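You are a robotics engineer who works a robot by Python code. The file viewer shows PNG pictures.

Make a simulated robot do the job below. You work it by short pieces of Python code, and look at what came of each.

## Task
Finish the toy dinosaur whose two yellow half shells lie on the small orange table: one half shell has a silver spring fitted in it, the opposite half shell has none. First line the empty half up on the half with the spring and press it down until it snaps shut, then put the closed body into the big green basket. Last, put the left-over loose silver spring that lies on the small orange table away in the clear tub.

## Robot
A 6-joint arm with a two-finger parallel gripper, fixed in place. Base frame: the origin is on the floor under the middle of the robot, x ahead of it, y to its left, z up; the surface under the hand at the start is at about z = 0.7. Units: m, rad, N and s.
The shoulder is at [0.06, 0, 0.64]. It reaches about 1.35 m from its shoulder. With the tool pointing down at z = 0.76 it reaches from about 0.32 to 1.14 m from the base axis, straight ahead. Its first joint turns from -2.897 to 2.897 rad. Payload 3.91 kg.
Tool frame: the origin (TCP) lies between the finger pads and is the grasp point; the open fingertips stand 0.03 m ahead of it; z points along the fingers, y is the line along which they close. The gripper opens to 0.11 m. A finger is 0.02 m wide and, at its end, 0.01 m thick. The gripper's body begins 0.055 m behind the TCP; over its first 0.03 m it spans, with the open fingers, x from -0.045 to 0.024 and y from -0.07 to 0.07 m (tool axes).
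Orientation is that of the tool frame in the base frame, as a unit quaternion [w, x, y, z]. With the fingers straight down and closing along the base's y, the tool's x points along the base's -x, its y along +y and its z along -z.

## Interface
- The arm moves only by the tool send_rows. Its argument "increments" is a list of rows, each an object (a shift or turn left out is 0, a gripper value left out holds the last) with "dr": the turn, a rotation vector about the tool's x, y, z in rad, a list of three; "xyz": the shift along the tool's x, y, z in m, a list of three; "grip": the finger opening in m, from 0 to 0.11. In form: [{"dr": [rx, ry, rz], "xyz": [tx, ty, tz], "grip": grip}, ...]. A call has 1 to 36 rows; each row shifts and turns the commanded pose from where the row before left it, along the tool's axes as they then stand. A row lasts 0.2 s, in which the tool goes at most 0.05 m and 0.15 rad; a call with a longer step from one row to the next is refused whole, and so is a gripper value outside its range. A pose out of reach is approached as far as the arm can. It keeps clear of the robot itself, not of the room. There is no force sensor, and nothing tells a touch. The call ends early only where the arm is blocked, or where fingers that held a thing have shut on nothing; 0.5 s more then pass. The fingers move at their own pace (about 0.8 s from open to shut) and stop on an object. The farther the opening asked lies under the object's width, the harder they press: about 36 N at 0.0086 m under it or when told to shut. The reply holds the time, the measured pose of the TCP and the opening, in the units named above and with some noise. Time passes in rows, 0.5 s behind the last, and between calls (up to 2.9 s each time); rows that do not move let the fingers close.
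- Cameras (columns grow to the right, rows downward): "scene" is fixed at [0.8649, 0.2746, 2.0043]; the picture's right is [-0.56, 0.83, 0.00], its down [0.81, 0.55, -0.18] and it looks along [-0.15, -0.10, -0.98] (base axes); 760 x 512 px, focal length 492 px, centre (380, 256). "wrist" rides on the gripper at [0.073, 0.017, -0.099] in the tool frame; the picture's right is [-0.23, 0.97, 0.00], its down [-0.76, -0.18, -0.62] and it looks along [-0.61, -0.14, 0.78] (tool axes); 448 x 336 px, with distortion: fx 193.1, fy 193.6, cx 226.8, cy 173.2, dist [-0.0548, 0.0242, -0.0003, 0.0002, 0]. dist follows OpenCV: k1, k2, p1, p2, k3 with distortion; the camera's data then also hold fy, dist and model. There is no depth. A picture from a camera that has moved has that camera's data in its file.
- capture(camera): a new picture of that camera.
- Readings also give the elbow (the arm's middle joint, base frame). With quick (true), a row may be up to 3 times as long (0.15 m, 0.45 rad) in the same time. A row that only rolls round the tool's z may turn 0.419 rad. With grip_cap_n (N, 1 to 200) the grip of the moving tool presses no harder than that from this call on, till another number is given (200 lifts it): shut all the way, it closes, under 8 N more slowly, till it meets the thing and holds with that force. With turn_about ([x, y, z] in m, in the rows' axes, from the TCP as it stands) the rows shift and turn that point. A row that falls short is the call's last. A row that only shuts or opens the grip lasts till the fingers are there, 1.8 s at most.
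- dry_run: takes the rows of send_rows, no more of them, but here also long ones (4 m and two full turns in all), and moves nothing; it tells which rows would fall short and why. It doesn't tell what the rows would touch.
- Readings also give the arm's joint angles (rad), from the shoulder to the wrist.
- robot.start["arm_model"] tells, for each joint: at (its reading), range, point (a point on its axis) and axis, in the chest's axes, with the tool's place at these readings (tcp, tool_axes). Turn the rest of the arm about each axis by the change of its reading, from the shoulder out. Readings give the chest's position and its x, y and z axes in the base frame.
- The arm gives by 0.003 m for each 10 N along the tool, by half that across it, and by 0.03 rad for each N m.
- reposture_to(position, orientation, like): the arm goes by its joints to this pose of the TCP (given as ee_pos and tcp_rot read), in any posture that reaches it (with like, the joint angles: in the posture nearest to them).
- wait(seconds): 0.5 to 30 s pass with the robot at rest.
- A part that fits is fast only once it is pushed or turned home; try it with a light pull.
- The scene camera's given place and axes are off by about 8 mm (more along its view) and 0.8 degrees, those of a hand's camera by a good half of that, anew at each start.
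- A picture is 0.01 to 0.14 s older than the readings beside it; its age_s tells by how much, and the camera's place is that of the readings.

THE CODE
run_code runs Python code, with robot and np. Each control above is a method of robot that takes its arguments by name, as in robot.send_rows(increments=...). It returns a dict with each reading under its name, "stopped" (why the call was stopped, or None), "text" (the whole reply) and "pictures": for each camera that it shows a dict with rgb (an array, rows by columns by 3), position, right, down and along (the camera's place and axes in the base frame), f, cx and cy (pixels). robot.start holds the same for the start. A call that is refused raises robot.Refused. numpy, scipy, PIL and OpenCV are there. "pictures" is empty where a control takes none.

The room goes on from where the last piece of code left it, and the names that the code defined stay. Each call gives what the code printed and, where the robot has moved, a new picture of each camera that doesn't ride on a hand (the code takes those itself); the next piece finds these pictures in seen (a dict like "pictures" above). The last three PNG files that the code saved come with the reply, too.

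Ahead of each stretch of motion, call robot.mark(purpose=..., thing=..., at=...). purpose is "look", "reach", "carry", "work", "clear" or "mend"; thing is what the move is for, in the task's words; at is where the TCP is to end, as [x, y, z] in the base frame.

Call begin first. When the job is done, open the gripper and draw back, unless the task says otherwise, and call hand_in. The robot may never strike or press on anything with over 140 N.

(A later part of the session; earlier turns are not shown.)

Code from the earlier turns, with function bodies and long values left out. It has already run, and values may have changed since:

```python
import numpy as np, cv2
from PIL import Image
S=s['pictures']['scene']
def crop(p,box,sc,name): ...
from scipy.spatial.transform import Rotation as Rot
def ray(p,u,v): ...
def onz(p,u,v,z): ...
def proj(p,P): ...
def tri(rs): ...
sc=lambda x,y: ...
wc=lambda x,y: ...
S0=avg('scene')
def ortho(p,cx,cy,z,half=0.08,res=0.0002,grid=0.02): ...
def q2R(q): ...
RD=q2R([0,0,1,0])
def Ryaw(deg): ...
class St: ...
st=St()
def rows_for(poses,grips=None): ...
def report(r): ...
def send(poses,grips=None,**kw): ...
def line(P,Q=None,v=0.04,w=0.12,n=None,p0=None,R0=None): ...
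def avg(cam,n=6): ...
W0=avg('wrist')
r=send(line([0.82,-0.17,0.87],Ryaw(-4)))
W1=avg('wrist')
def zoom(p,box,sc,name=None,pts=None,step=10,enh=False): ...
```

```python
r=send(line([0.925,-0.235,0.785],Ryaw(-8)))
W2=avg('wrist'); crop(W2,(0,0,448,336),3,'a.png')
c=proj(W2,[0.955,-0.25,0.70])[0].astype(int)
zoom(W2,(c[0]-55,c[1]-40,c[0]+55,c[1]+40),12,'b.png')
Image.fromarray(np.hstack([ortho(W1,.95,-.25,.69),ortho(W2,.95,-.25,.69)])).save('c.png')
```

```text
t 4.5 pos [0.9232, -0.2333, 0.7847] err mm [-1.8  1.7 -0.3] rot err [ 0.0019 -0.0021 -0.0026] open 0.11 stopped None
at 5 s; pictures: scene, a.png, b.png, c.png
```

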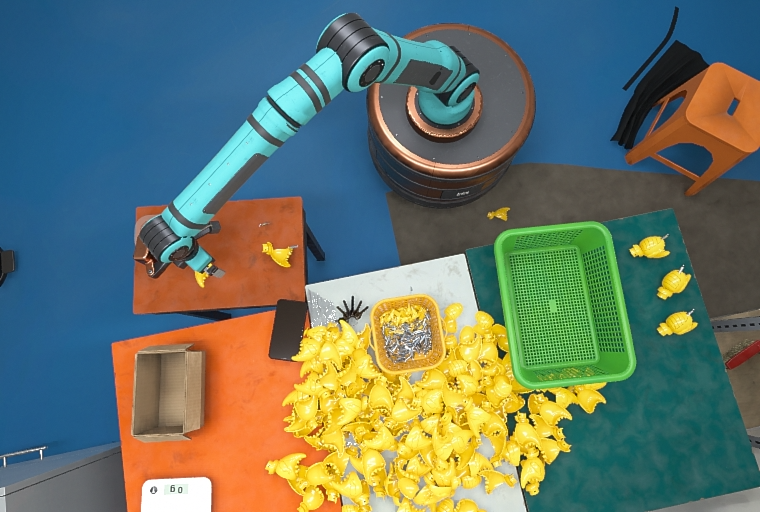

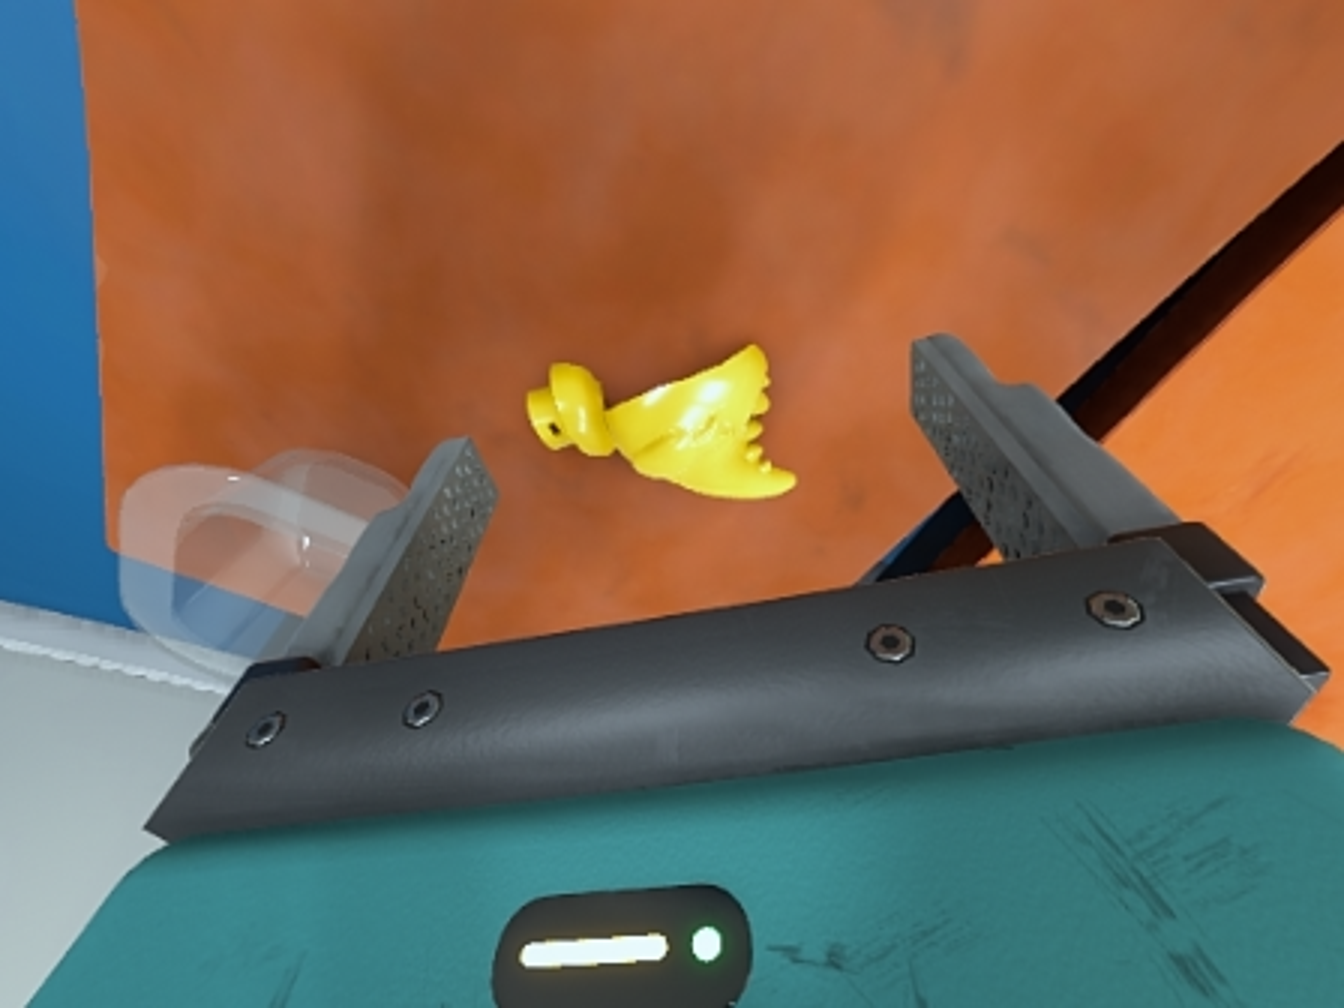

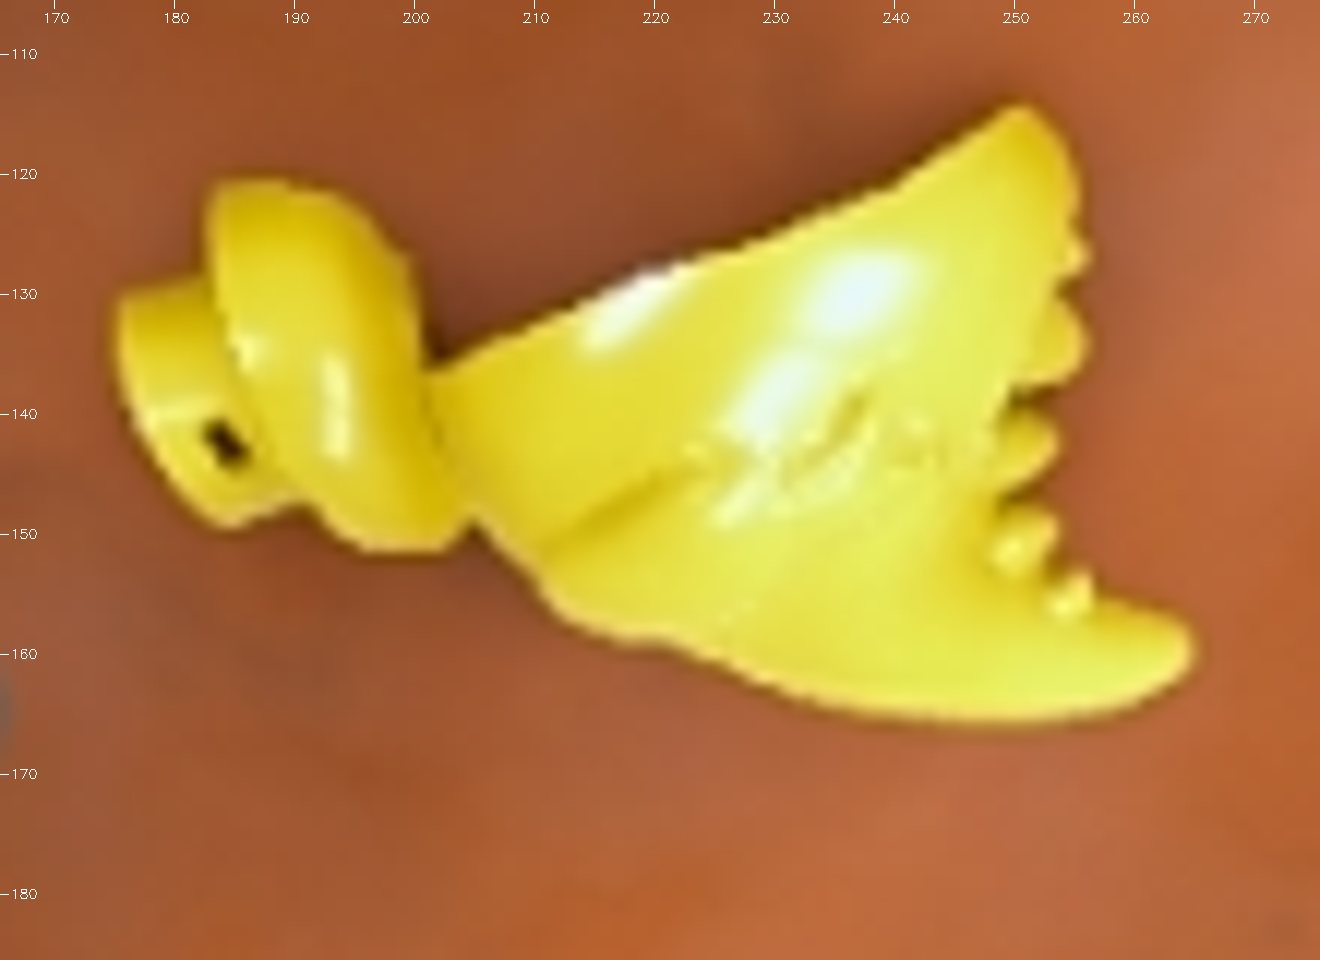

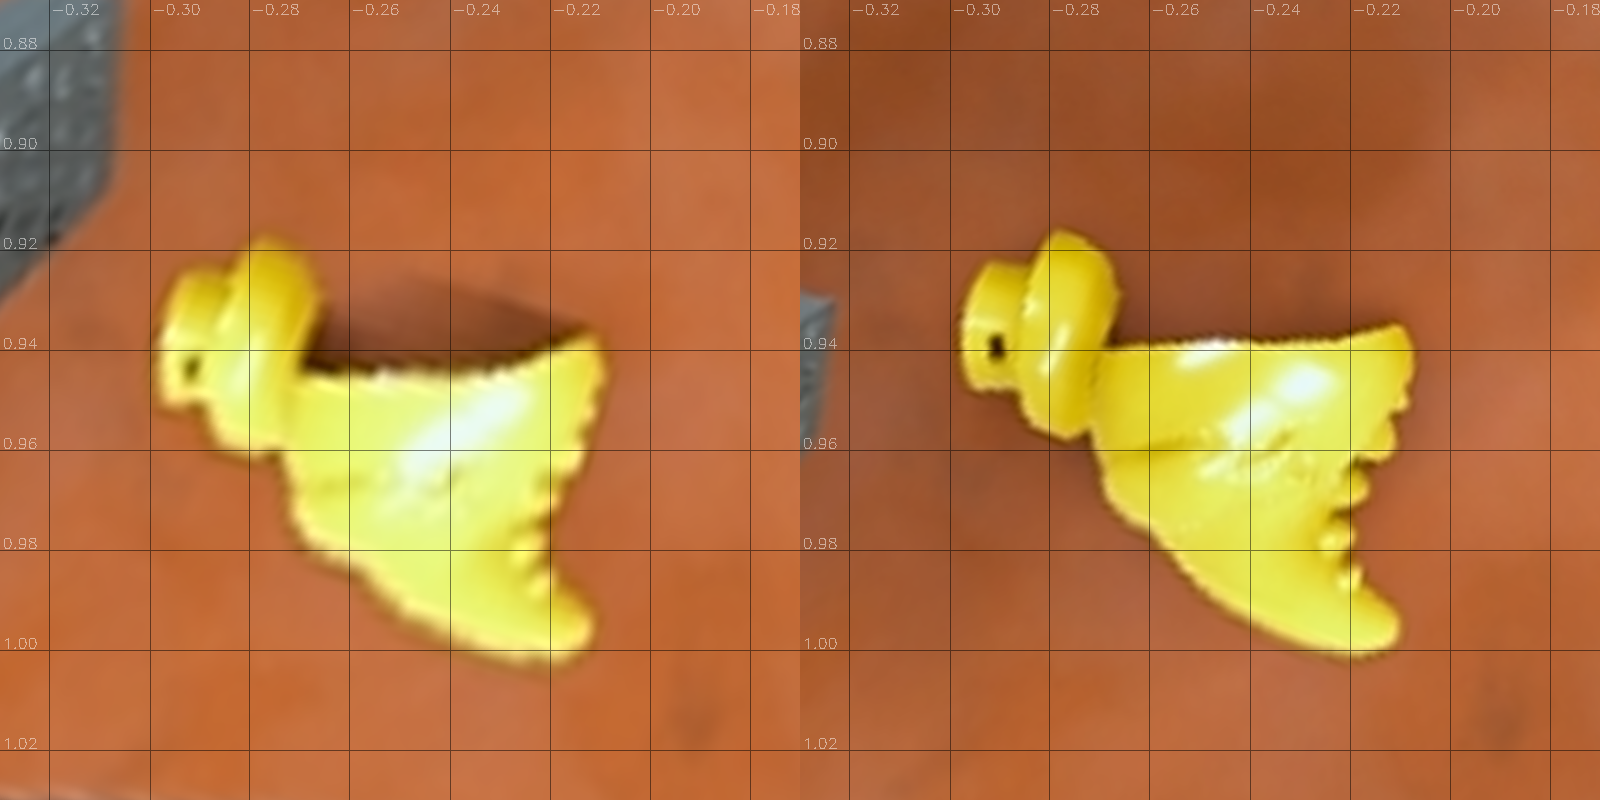

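```python
allW=[W0,W1,W2]
camT=np.array([0.073,0.017,-0.099])
for p in allW: print(p['R'].inv().apply(p['position']-p['tcp']), p['cR'].inv().apply(p['position']-p['cp']))
axT=np.mean([p['R'].inv().apply([p['right'],p['down'],p['along']]) for p in allW],0)
U,_,Vt=np.linalg.svd(axT);axT=U@Vt;print(axT)
def toolcam(p):
    q=dict(p);q['position']=camT;q['right'],q['down'],q['along']=axT;return q
T2=toolcam(W2)
def fing(y): return np.array([[x,y,z] for x in(-.01,0,.01) for z in np.arange(-.03,.031,.005)])
a=zoom(W2,(100,130,190,230),9,pts=[proj(T2,fing(-.055))]);b=zoom(W2,(290,100,380,200),9,pts=[proj(T2,fing(.055))])
Image.fromarray(np.hstack([a,b])).save('a.png')
Image.fromarray(np.hstack([ortho(p,.9,-.25,.689,half=.32,res=.0008,grid=.1) for p in (S0,W0)])).save('b.png')
Image.fromarray(np.hstack([ortho(p,.9,-.25,.689,half=.32,res=.0008,grid=.1) for p in (W1,W2)])).save('c.png')
```

```text
[ 0.0719      0.01770516 -0.09743561] [ 0.0719      0.01770516 -0.09743561]
[ 0.07143261  0.01867064 -0.09871681] [ 0.07455423  0.0182438  -0.0982    ]
[ 0.07239699  0.01750282 -0.10009719] [ 0.07455702  0.01890768 -0.0997    ]
[[-2.27508077e-01  9.73775909e-01 -7.43824492e-04]
 [-7.60837213e-01 -1.78234793e-01 -6.23986453e-01]
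 [-6.07755551e-01 -1.41396028e-01  7.81434804e-01]]
at 5 s; pictures: a.png, b.png, c.png
```

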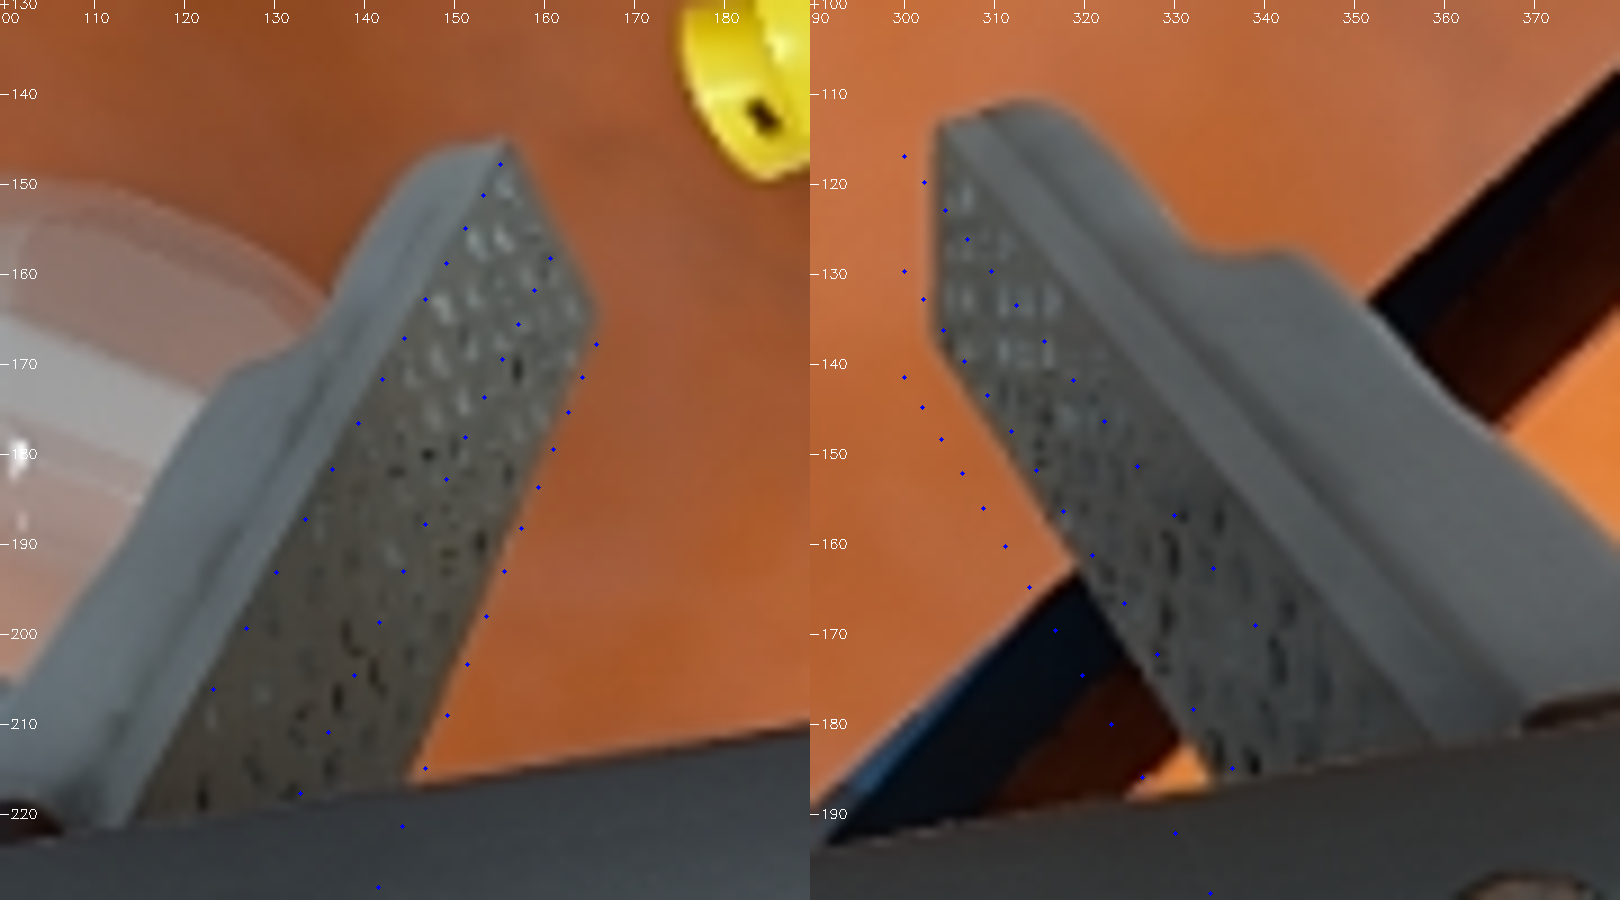

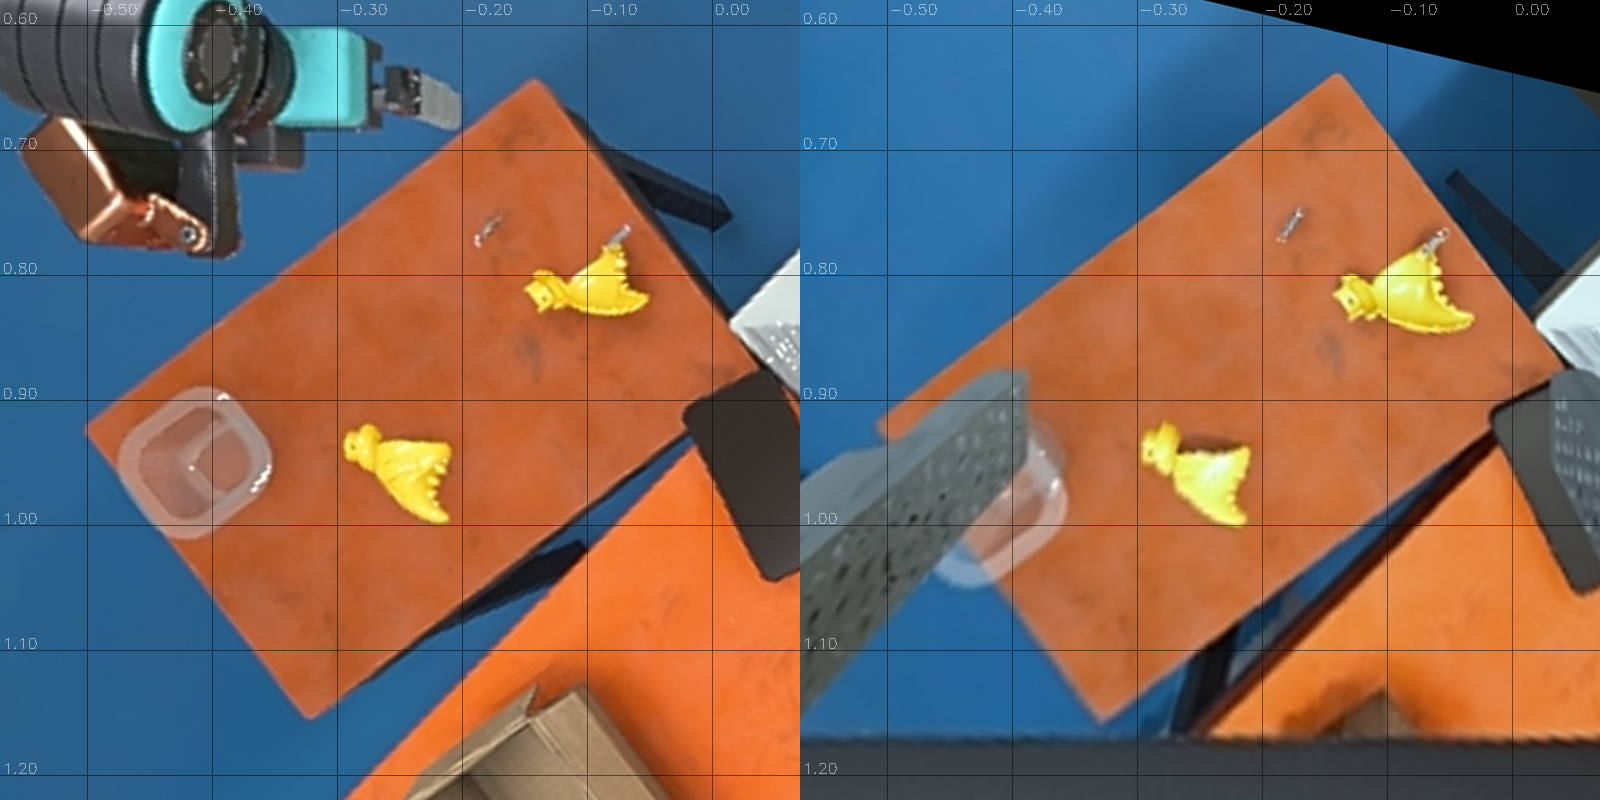

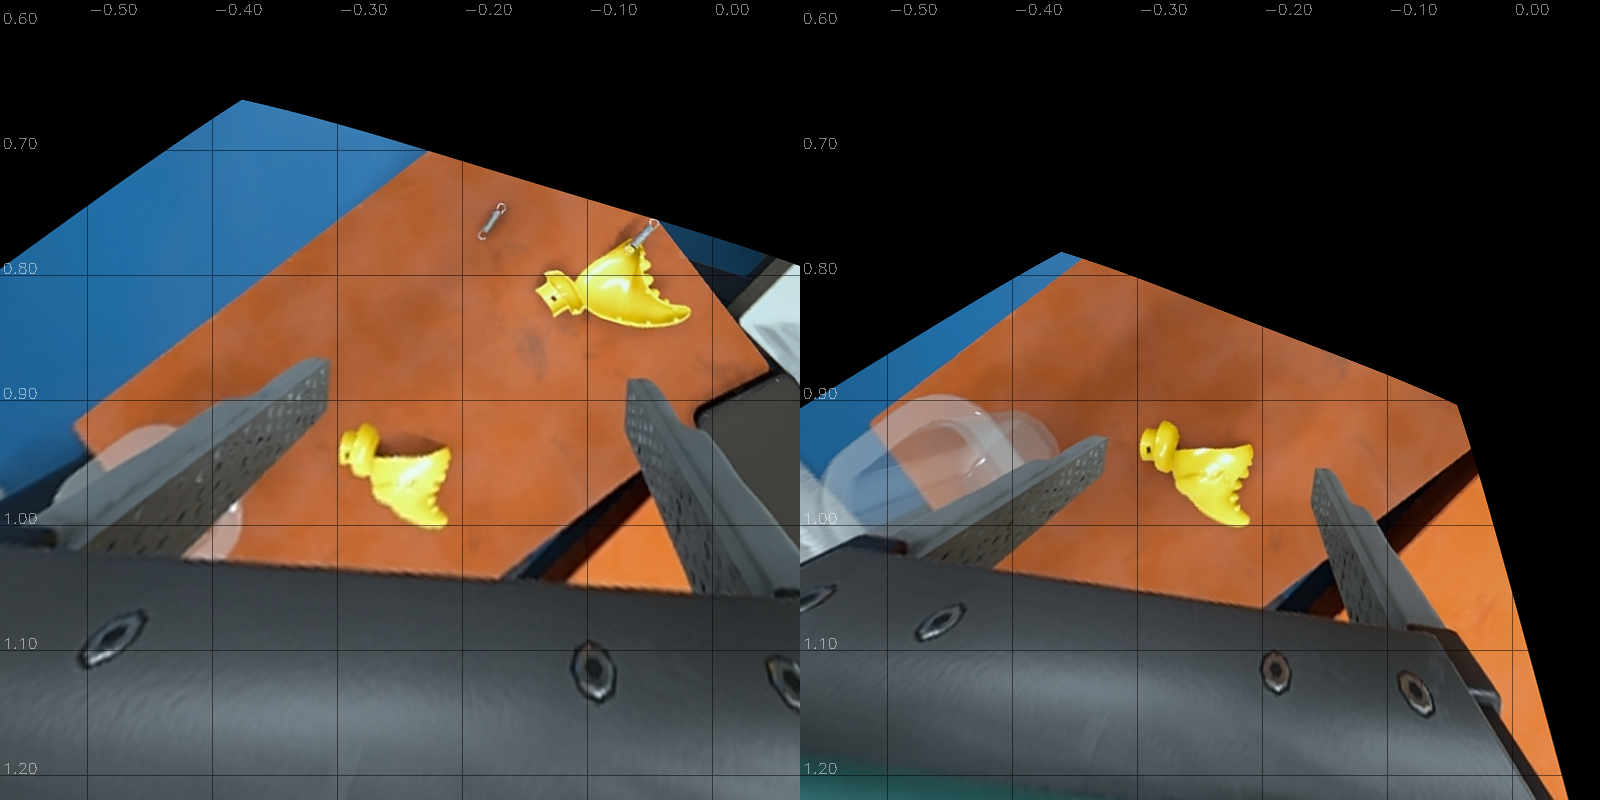

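```python
from scipy.optimize import least_squares
from scipy.ndimage import map_coordinates, gaussian_filter
# gripper mask in wrist picture
def handmask():
    m=np.zeros((336,448),np.uint8)
    for poly in ([(40,270),(70,225),(100,200),(120,165),(142,142),(160,140),(171,165),(150,212),(328,186),(298,140),(299,108),(320,105),(350,123),(390,170),(420,170),(448,215),(448,336),(0,336),(0,300)],):
        cv2.fillPoly(m,[np.array(poly)],1)
    return m
HM=handmask()
def edgepts(p,A,B,n=60,r=6,mask=None,chan=None):
    im=np.asarray(p['rgb'],float); f=gaussian_filter(im[...,0]-0.5*im[...,2] if chan is None else chan,0.7)
    out=[]
    for t in np.linspace(.04,.96,n):
        P=A+(B-A)*t
        if (P-p['position'])@p['along']<0.03: continue
        u=proj(p,P)[0]; d=proj(p,P+(B-A)*.002)[0]-u; d/=np.linalg.norm(d); nn=np.array([d[1],-d[0]])
        if not(r+1<u[0]<im.shape[1]-r-2 and r+1<u[1]<im.shape[0]-r-2): continue
        if np.linalg.norm(ray(p,*u)[1]-(P-p['position'])/np.linalg.norm(P-p['position']))>0.02: continue
        s=np.arange(-r,r+.01,.1); q=u+s[:,None]*nn
        if mask is not None and mask[q[:,1].round().astype(int),q[:,0].round().astype(int)].any(): continue
        g=np.abs(np.gradient(map_coordinates(f,[q[:,1],q[:,0]],order=3,prefilter=False)))
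        k=g.argmax()
        if g[k]>1.5 and 5<k<len(s)-5: out.append(q[k])
    return np.array(out).reshape(-1,2)
C=np.array([[.638,-.139,.689],[.922,-.509,.689],[1.158,-.328,.689],[.877,.045,.689]])
cams0={'S':S0,'W0':W0,'W1':W1,'W2':W2}
E={k:[edgepts(p,C[i],C[(i+1)%4],mask=HM if k!='S' else None,r=5 if k=='S' else 4) for i in range(4)] for k,p in cams0.items()}
def corr(p,he,dv=np.zeros(6)):
    # he: camera-frame shift and turn; dv: base-frame shift and turn
    A=np.array([p['right'],p['down'],p['along']]).T
    U,_,Vt=np.linalg.svd(A);A=U@Vt
    q=dict(p); q['position']=np.array(p['position'])+A@he[:3]+dv[:3]
    A2=Rot.from_rotvec(dv[3:]).as_matrix()@A@Rot.from_rotvec(he[3:]).as_matrix()
    q['right'],q['down'],q['along']=A2.T; return q
def rays(p,uv):
    uv=np.atleast_2d(uv).astype(float)
    x=(uv[:,0]-p['cx'])/p['f'];y=(uv[:,1]-p['cy'])/p.get('fy',p['f'])
    if 'dist' in p:
        k1,k2,p1,p2,k3=p['dist'];x0,y0=x.copy(),y.copy()
        for i in range(8):
            r2=x*x+y*y;k=1+k1*r2+k2*r2*r2
            x,y=(x0-2*p1*x*y-p2*(r2+2*x*x))/k,(y0-p1*(r2+2*y*y)-2*p2*x*y)/k
    d=x[:,None]*p['right']+y[:,None]*p['down']+p['along'];return d/np.linalg.norm(d,axis=1)[:,None]
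FP=np.array([[.01,-.055,.03],[-.01,-.055,.03],[.01,.055,.03],[-.01,.055,.03]]);FU=np.array([[156.0,145.2],[166.4,164.3],[303.5,113.0],[302.6,137.5]])
FL=[(0,(113.8,220.5)),(1,(144.8,216)),(2,(359.5,181.5)),(3,(334,185.5))]
def rect(t):
    x,y,a,w,h,z=t;e1=np.array([np.cos(a),np.sin(a),0]);e2=np.array([-np.sin(a),np.cos(a),0]);o=np.array([x,y,z])
    return np.array([o,o+w*e1,o+w*e1+h*e2,o+h*e2])
def linres(p,uv,A,B):
    n=np.cross(A-p['position'],B-p['position']);n/=np.linalg.norm(n);return rays(p,uv)@n*p['f']
feat={'holeE':{'S':(180+14.4-.5,210+44.1-.5),'W0':(180+140/9-.5,60+876/9-.5),'W1':(549/3-.5,533/3-.5),'W2':(184.3,142.4)},
'holeS':{'S':(180+85.5-.5,210+39.6-.5),'W0':(239.1,105.8),'W1':(255.9,81.1)},
'spr':{'W0':(180+318/9-.5,60+238/9-.5),'W1':(618.5/3-.5,127/3-.5)}}
def getc(x):
    d={}
    for i,(k,p) in enumerate(cams0.items()):
        d[k]=corr(p,x[6:12]) if k=='S' else corr(p,x[:6],x[18+6*(i-1):24+6*(i-1)])
    return d
def res(x,fw=1.0):
    cs=getc(x);R=rect(x[12:18]);o=[x[:3]/.003,x[3:6]/.006,x[6:9]/.008,x[9:12]/.01]
    dv=x[18:].reshape(-1,6);o+=[(dv[:,:3]/.0005).ravel(),(dv[:,3:]/.0015).ravel()]
    for k in E:
        for i in range(4):
            if len(E[k][i]):
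                e=linres(cs[k],E[k][i],R[i],R[(i+1)%4]);o.append(np.sign(e)*np.sqrt(np.log1p((e/.4)**2))*.6)
    for f in feat.values():
        X,_=tri([(cs[k]['position'],rays(cs[k],u)[0]) for k,u in f.items()])
        for k,u in f.items(): o.append((proj(cs[k],X)[0]-u)/.3)
    tc=corr(T2,x[:6]);o.append((proj(tc,FP)-FU).ravel()*fw)
    for i,u in FL: o.append(linres(tc,u,FP[i],FP[i]-[0,0,.05])*fw)
    return np.concatenate(o)
for fw in(0,1.0):
    x0=np.zeros(18+18);x0[12:18]=[.638,-.139,np.arctan2(-.37,.284),.467,.30,.689]
    sol=least_squares(res,x0,x_scale=.001,args=(fw,));X=sol.x
    print(sol.cost,np.round(X[:18],4),np.round(X[18:].reshape(-1,6),4)); tc=corr(T2,X[:6]);print(tc['position'],proj(tc,FP)-FU)
    cs=getc(X)
    for n,f in feat.items(): print(n,tri([(cs[k]['position'],rays(cs[k],u)[0]) for k,u in f.items()]))
R=rect(X[12:18])
for k in E: print(k,[(len(E[k][i]),np.round(np.median(linres(cs[k],E[k][i],R[i],R[(i+1)%4])),2)) for i in range(4) if len(E[k][i])])
zoom(W1,(0,0,448,336),3,'a.png',pts=[e for e in E['W1'] if len(e)],step=50)
```

```text
17.84196866292881 [-8.000e-04  7.000e-04  8.000e-04 -0.000e+00  1.100e-03 -1.700e-03
  6.500e-03 -1.500e-03 -1.400e-03  1.300e-03 -3.600e-03  5.200e-03
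  6.368e-01 -1.395e-01 -9.168e-01  4.600e-01  2.969e-01  6.968e-01] [[ 0.      0.0001 -0.      0.0006  0.0001  0.0005]
 [ 0.0001 -0.0001  0.0001 -0.0004 -0.0004 -0.0004]
 [-0.0001  0.     -0.0001 -0.0002  0.0003  0.0001]]
[ 0.07218879  0.01594342 -0.09879248] [[-0.39332542  1.46516138]
 [-0.18811955  2.56821662]
 [-2.05091794  2.73394729]
 [-1.27223691  3.03564518]]
holeE (array([ 0.93130381, -0.28291473,  0.70945314]), [0.000395358024700423, 0.0002978478851135788, 0.00048141896159058245, 7.713530890479069e-05])
holeS (array([ 0.81460745, -0.12982876,  0.70909791]), [0.0008057266630488093, 0.0006101717421487503, 0.0002605060465866154])
spr (array([ 0.7575772 , -0.1760624 ,  0.70210726]), [9.973305611108093e-05, 9.97330561111196e-05])
19.53620953661546 [-1.500e-03  2.300e-03  2.300e-03  0.000e+00  5.000e-04 -1.000e-03
  5.100e-03 -9.000e-04 -1.000e-03  8.000e-04 -4.300e-03  6.000e-03
  6.388e-01 -1.407e-01 -9.177e-01  4.600e-01  2.969e-01  6.966e-01] [[ 0.      0.0001 -0.      0.0005  0.0002  0.0004]
 [ 0.0001 -0.0001  0.0001 -0.0004 -0.0003 -0.0004]
 [-0.0001  0.     -0.0001 -0.0002  0.0003  0.0001]]
[ 0.07014324  0.01483815 -0.09864039] [[-0.19144757 -0.9116893 ]
 [ 0.11060694  0.54902637]
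 [-0.24644091 -0.35778298]
 [ 0.41817525  0.44058526]]
holeE (array([ 0.93311553, -0.28435718,  0.70931438]), [0.0003913559595877468, 0.0003027504094620485, 0.00046873261743868706, 8.438317686278887e-05])
holeS (array([ 0.81654737, -0.13115745,  0.7090069 ]), [0.0007858637486937428, 0.0005991914690556833, 0.0002530670158527399])
spr (array([ 0.75949862, -0.17734007,  0.70198634]), [9.613367149279459e-05, 9.6133671492809e-05])
S [(60, np.float64(0.03)), (60, np.float64(-0.03)), (50, np.float64(0.01)), (60, np.float64(0.04))]
W0 [(46, np.float64(-0.0)), (28, np.float64(0.05)), (48, np.float64(-0.01)), (56, np.float64(-0.02))]
W1 [(35, np.float64(-0.04)), (5, np.float64(0.03)), (18, np.float64(-0.03)), (9, np.float64(0.05))]
W2 [(13, np.float64(0.01)), (19, np.float64(-0.01))]
at 5 s; pictures: a.png
```

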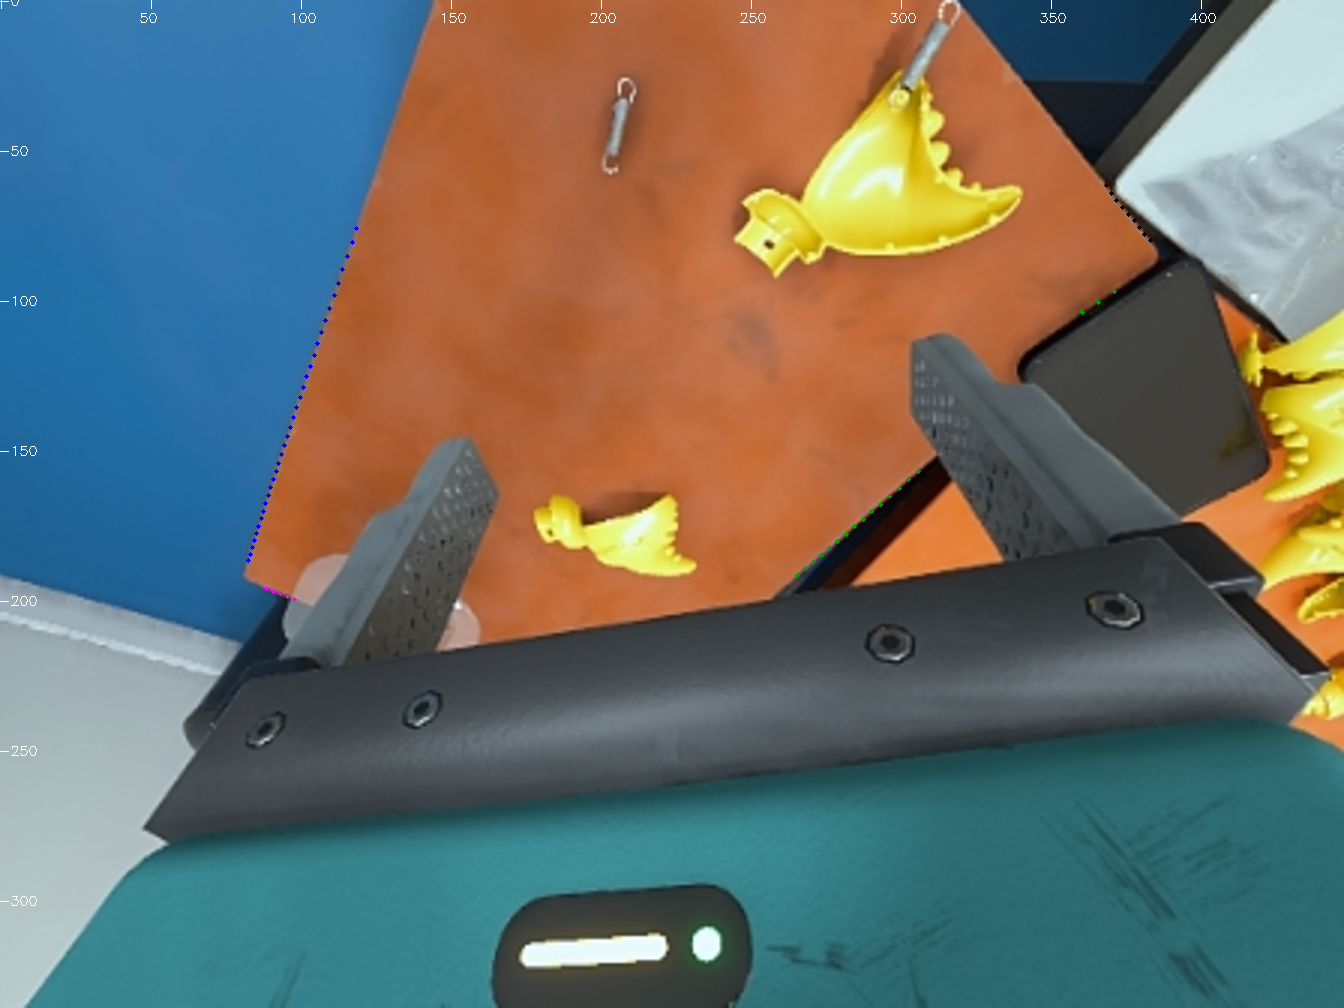

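```python
E={k:[edgepts(p,R[i],R[(i+1)%4],mask=HM if k!='S' else None,r=3) for i in range(4)] for k,p in cs.items()}
sol=least_squares(res,X,x_scale=.001);X=sol.x;cs=getc(X);print(sol.cost,np.round(X[:18],4))
for n,f in feat.items(): print(n,tri([(cs[k]['position'],rays(cs[k],u)[0]) for k,u in f.items()]))
ZT=0.698
Image.fromarray(np.hstack([ortho(cs[k],.945,-.25,ZT,half=.06,res=.00015,grid=.01) for k in ('S','W2')])).save('a.png')
zoom(S0,(255,232,305,275),24,'b.png',step=5)
zoom(S0,(183,245,228,292),22,'c.png',step=5)
```

```text
16.772907160201445 [-1.400e-03  2.300e-03  2.300e-03 -2.000e-04  0.000e+00 -1.400e-03
  5.500e-03 -9.000e-04 -1.200e-03  9.000e-04 -4.600e-03  5.800e-03
  6.388e-01 -1.410e-01 -9.174e-01  4.602e-01  2.969e-01  6.965e-01]
holeE (array([ 0.93322941, -0.28454541,  0.70921043]), [0.00036434946332217807, 0.0003251574242078395, 0.00042937836588905094, 9.224451243015794e-05])
holeS (array([ 0.81657333, -0.13128843,  0.70898745]), [0.0008092968230112392, 0.0005939034824735405, 0.0002948706368951864])
spr (array([ 0.75952944, -0.17747355,  0.70194943]), [5.32030235835365e-05, 5.3203023583521074e-05])
at 5 s; pictures: a.png, b.png, c.png
```

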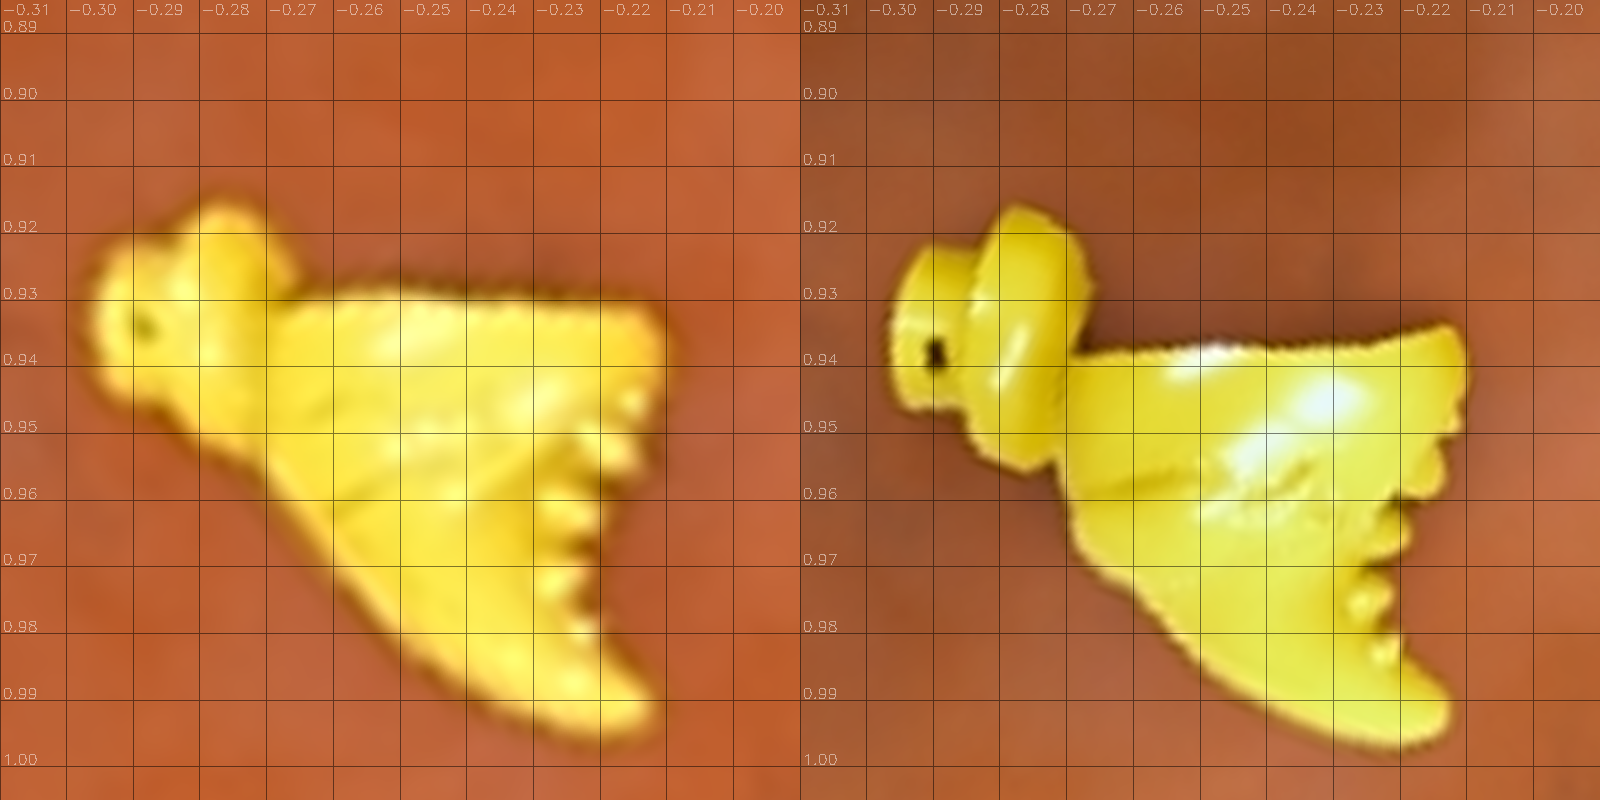

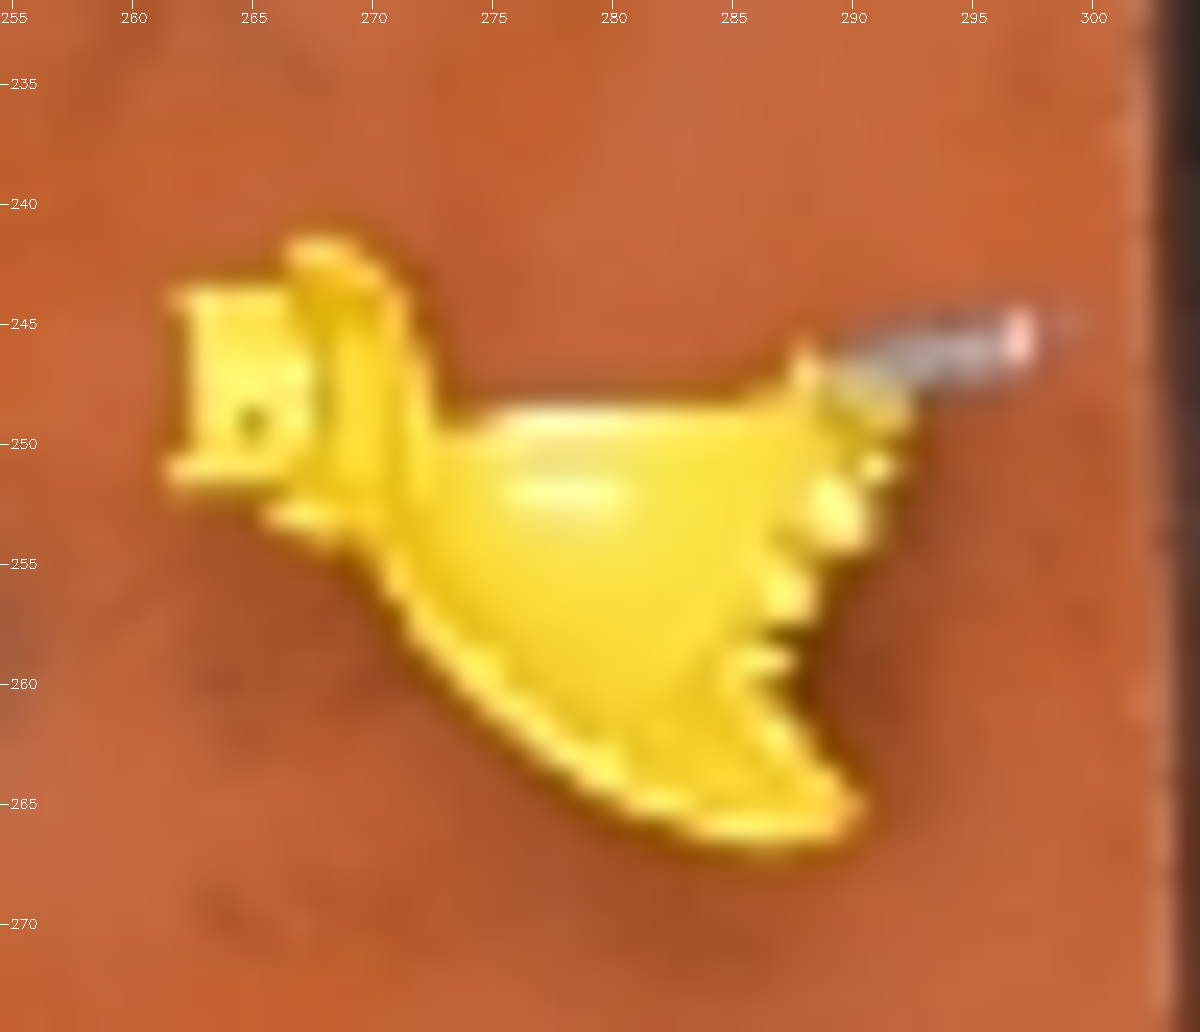

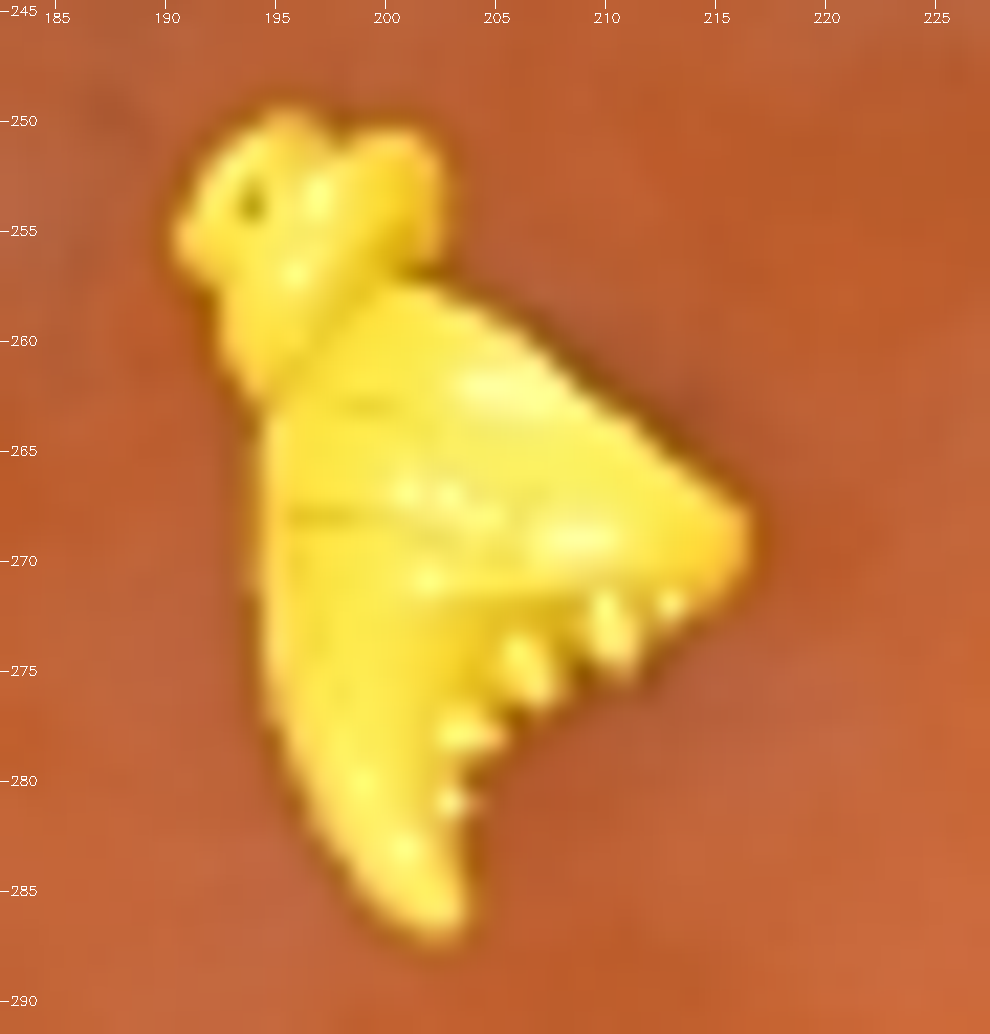

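```python
L={'nA':[(261.3,243.9),(233.0,105.0),(244.2,79.5)],'nB':[(261.3,251.2),(240.0,112.0),(258.2,92.5)],'cA':[(266.3,242),(234.7,99.3),(246.7,67)],'cB':[(265.5,253),(245,110.4),(268.5,87.8)],
'tip':[(290.4,265.3),(278.5,102.3),(340.3,63)],'t2':[(290.8,253.8),(266.5,89.8),(314.3,39.3)],'t3':[(288.5,256.7),(267.6,94.5),(316.2,48.8)],'t4':[(287.7,259),(269.2,98),(319.8,56.5)],'sprE':[(296,245.7),(265,78),(314,7.5)],'post':[(288,246.8),(259.5,85.5),(299.8,32)]}
P={}
for n,us in L.items():
    P[n],e=tri([(cs[k]['position'],rays(cs[k],u)[0]) for k,u in zip(('S','W0','W1'),us)]);print(n,P[n].round(4),np.round(e,4))
A=np.array([P[n] for n in('nA','nB','cA','cB','tip','t2','t3','t4')]);c=A.mean(0);n=np.linalg.svd(A-c)[2][2];n*=np.sign(n[2]);print(c,n,np.degrees(np.arccos(n[2])),((A-c)@n).round(4))
def orthoF(p,o,Rm,half=0.06,res=0.00015,grid=0.01):
    q=dict(p);Rm=Rm.as_matrix()
    q['position']=Rm.T@(p['position']-o)
    for k in('right','down','along'): q[k]=Rm.T@p[k]
    return ortho(q,0,0,0,half,res,grid)
ax=np.cross([0,0,1],n);Rt=Rot.from_rotvec(ax/np.linalg.norm(ax)*np.arccos(n[2]))*Rot.from_euler('z',33,degrees=True)
Image.fromarray(np.hstack([orthoF(cs[k],c,Rt) for k in('S','W1')])).save('a.png')
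```

```text
nA [ 0.8099 -0.1455  0.714 ] [0.002  0.0011 0.001 ]
nB [ 0.8271 -0.132   0.722 ] [0.0008 0.0006 0.0002]
cA [ 0.7982 -0.1389  0.7106] [0.0017 0.0008 0.0009]
cB [ 0.8249 -0.1192  0.7241] [0.0008 0.0002 0.0006]
tip [ 0.8167 -0.0419  0.738 ] [0.0006 0.001  0.0007]
t2 [ 0.7896 -0.0631  0.7212] [0.0001 0.0001 0.    ]
t3 [ 0.7992 -0.0625  0.7247] [0.0006 0.0004 0.0007]
t4 [ 0.8063 -0.06    0.7286] [0.0003 0.0004 0.0003]
sprE [ 0.7633 -0.0638  0.7232] [0.0009 0.     0.0009]
post [ 0.7777 -0.0786  0.724 ] [0.0014 0.0019 0.0007]
[ 0.80899244 -0.09540109  0.72289299] [-0.36567474 -0.18200065  0.91277475] 24.10833712586882 [ 0.0006 -0.0008  0.0006 -0.0004  0.0013 -0.0004 -0.0008 -0.0003]
at 5 s; pictures: a.png
```

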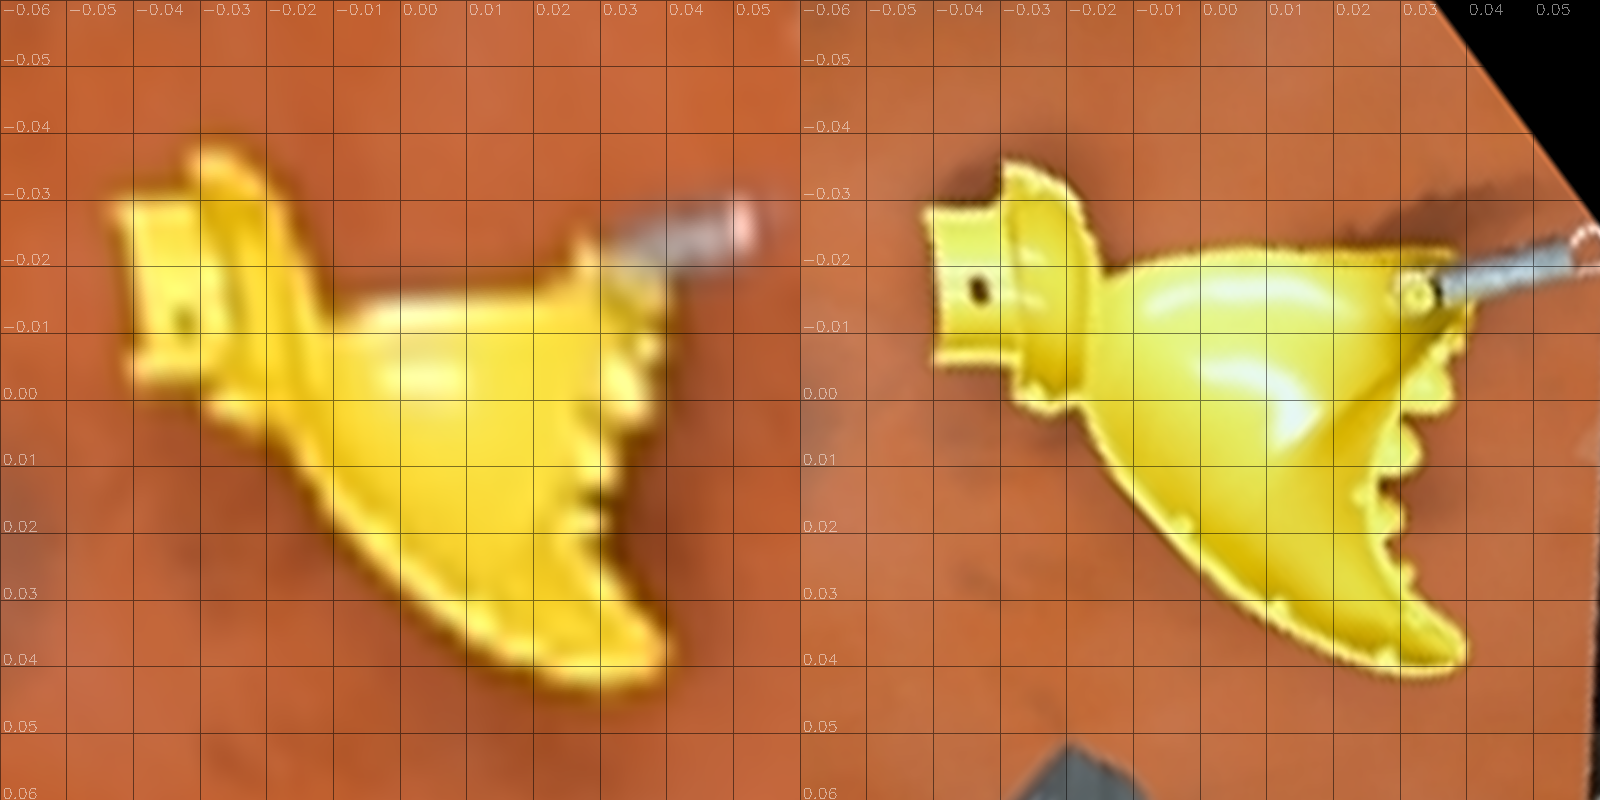

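```python
Image.fromarray(np.hstack([orthoF(cs[k],c,Rt) for k in('W0','W1')])).save('a.png')
ims=[]
for h in(0,.004,.008):
    ims.append(np.hstack([orthoF(cs[k],c+Rt.apply([-.015,.04,h]),Rt,half=.025,res=.000125) for k in('S','W0','W1')]))
Image.fromarray(np.vstack(ims)).save('b.png')
Image.fromarray(np.hstack([zoom(W0,(330,70,448,200),8),zoom(W1,(398,85,448,215),8)])).save('c.png')
for k in('S','W0','W1'):
    d=Rt.inv().apply(cs[k]['position']-P['post']);print(k,d/d[2])
```

```text
S [0.71175323 0.18330845 1.        ]
W0 [0.13704883 0.02387911 1.        ]
W1 [ 0.17135351 -0.22676863  1.        ]
at 5 s; pictures: a.png, b.png, c.png
```

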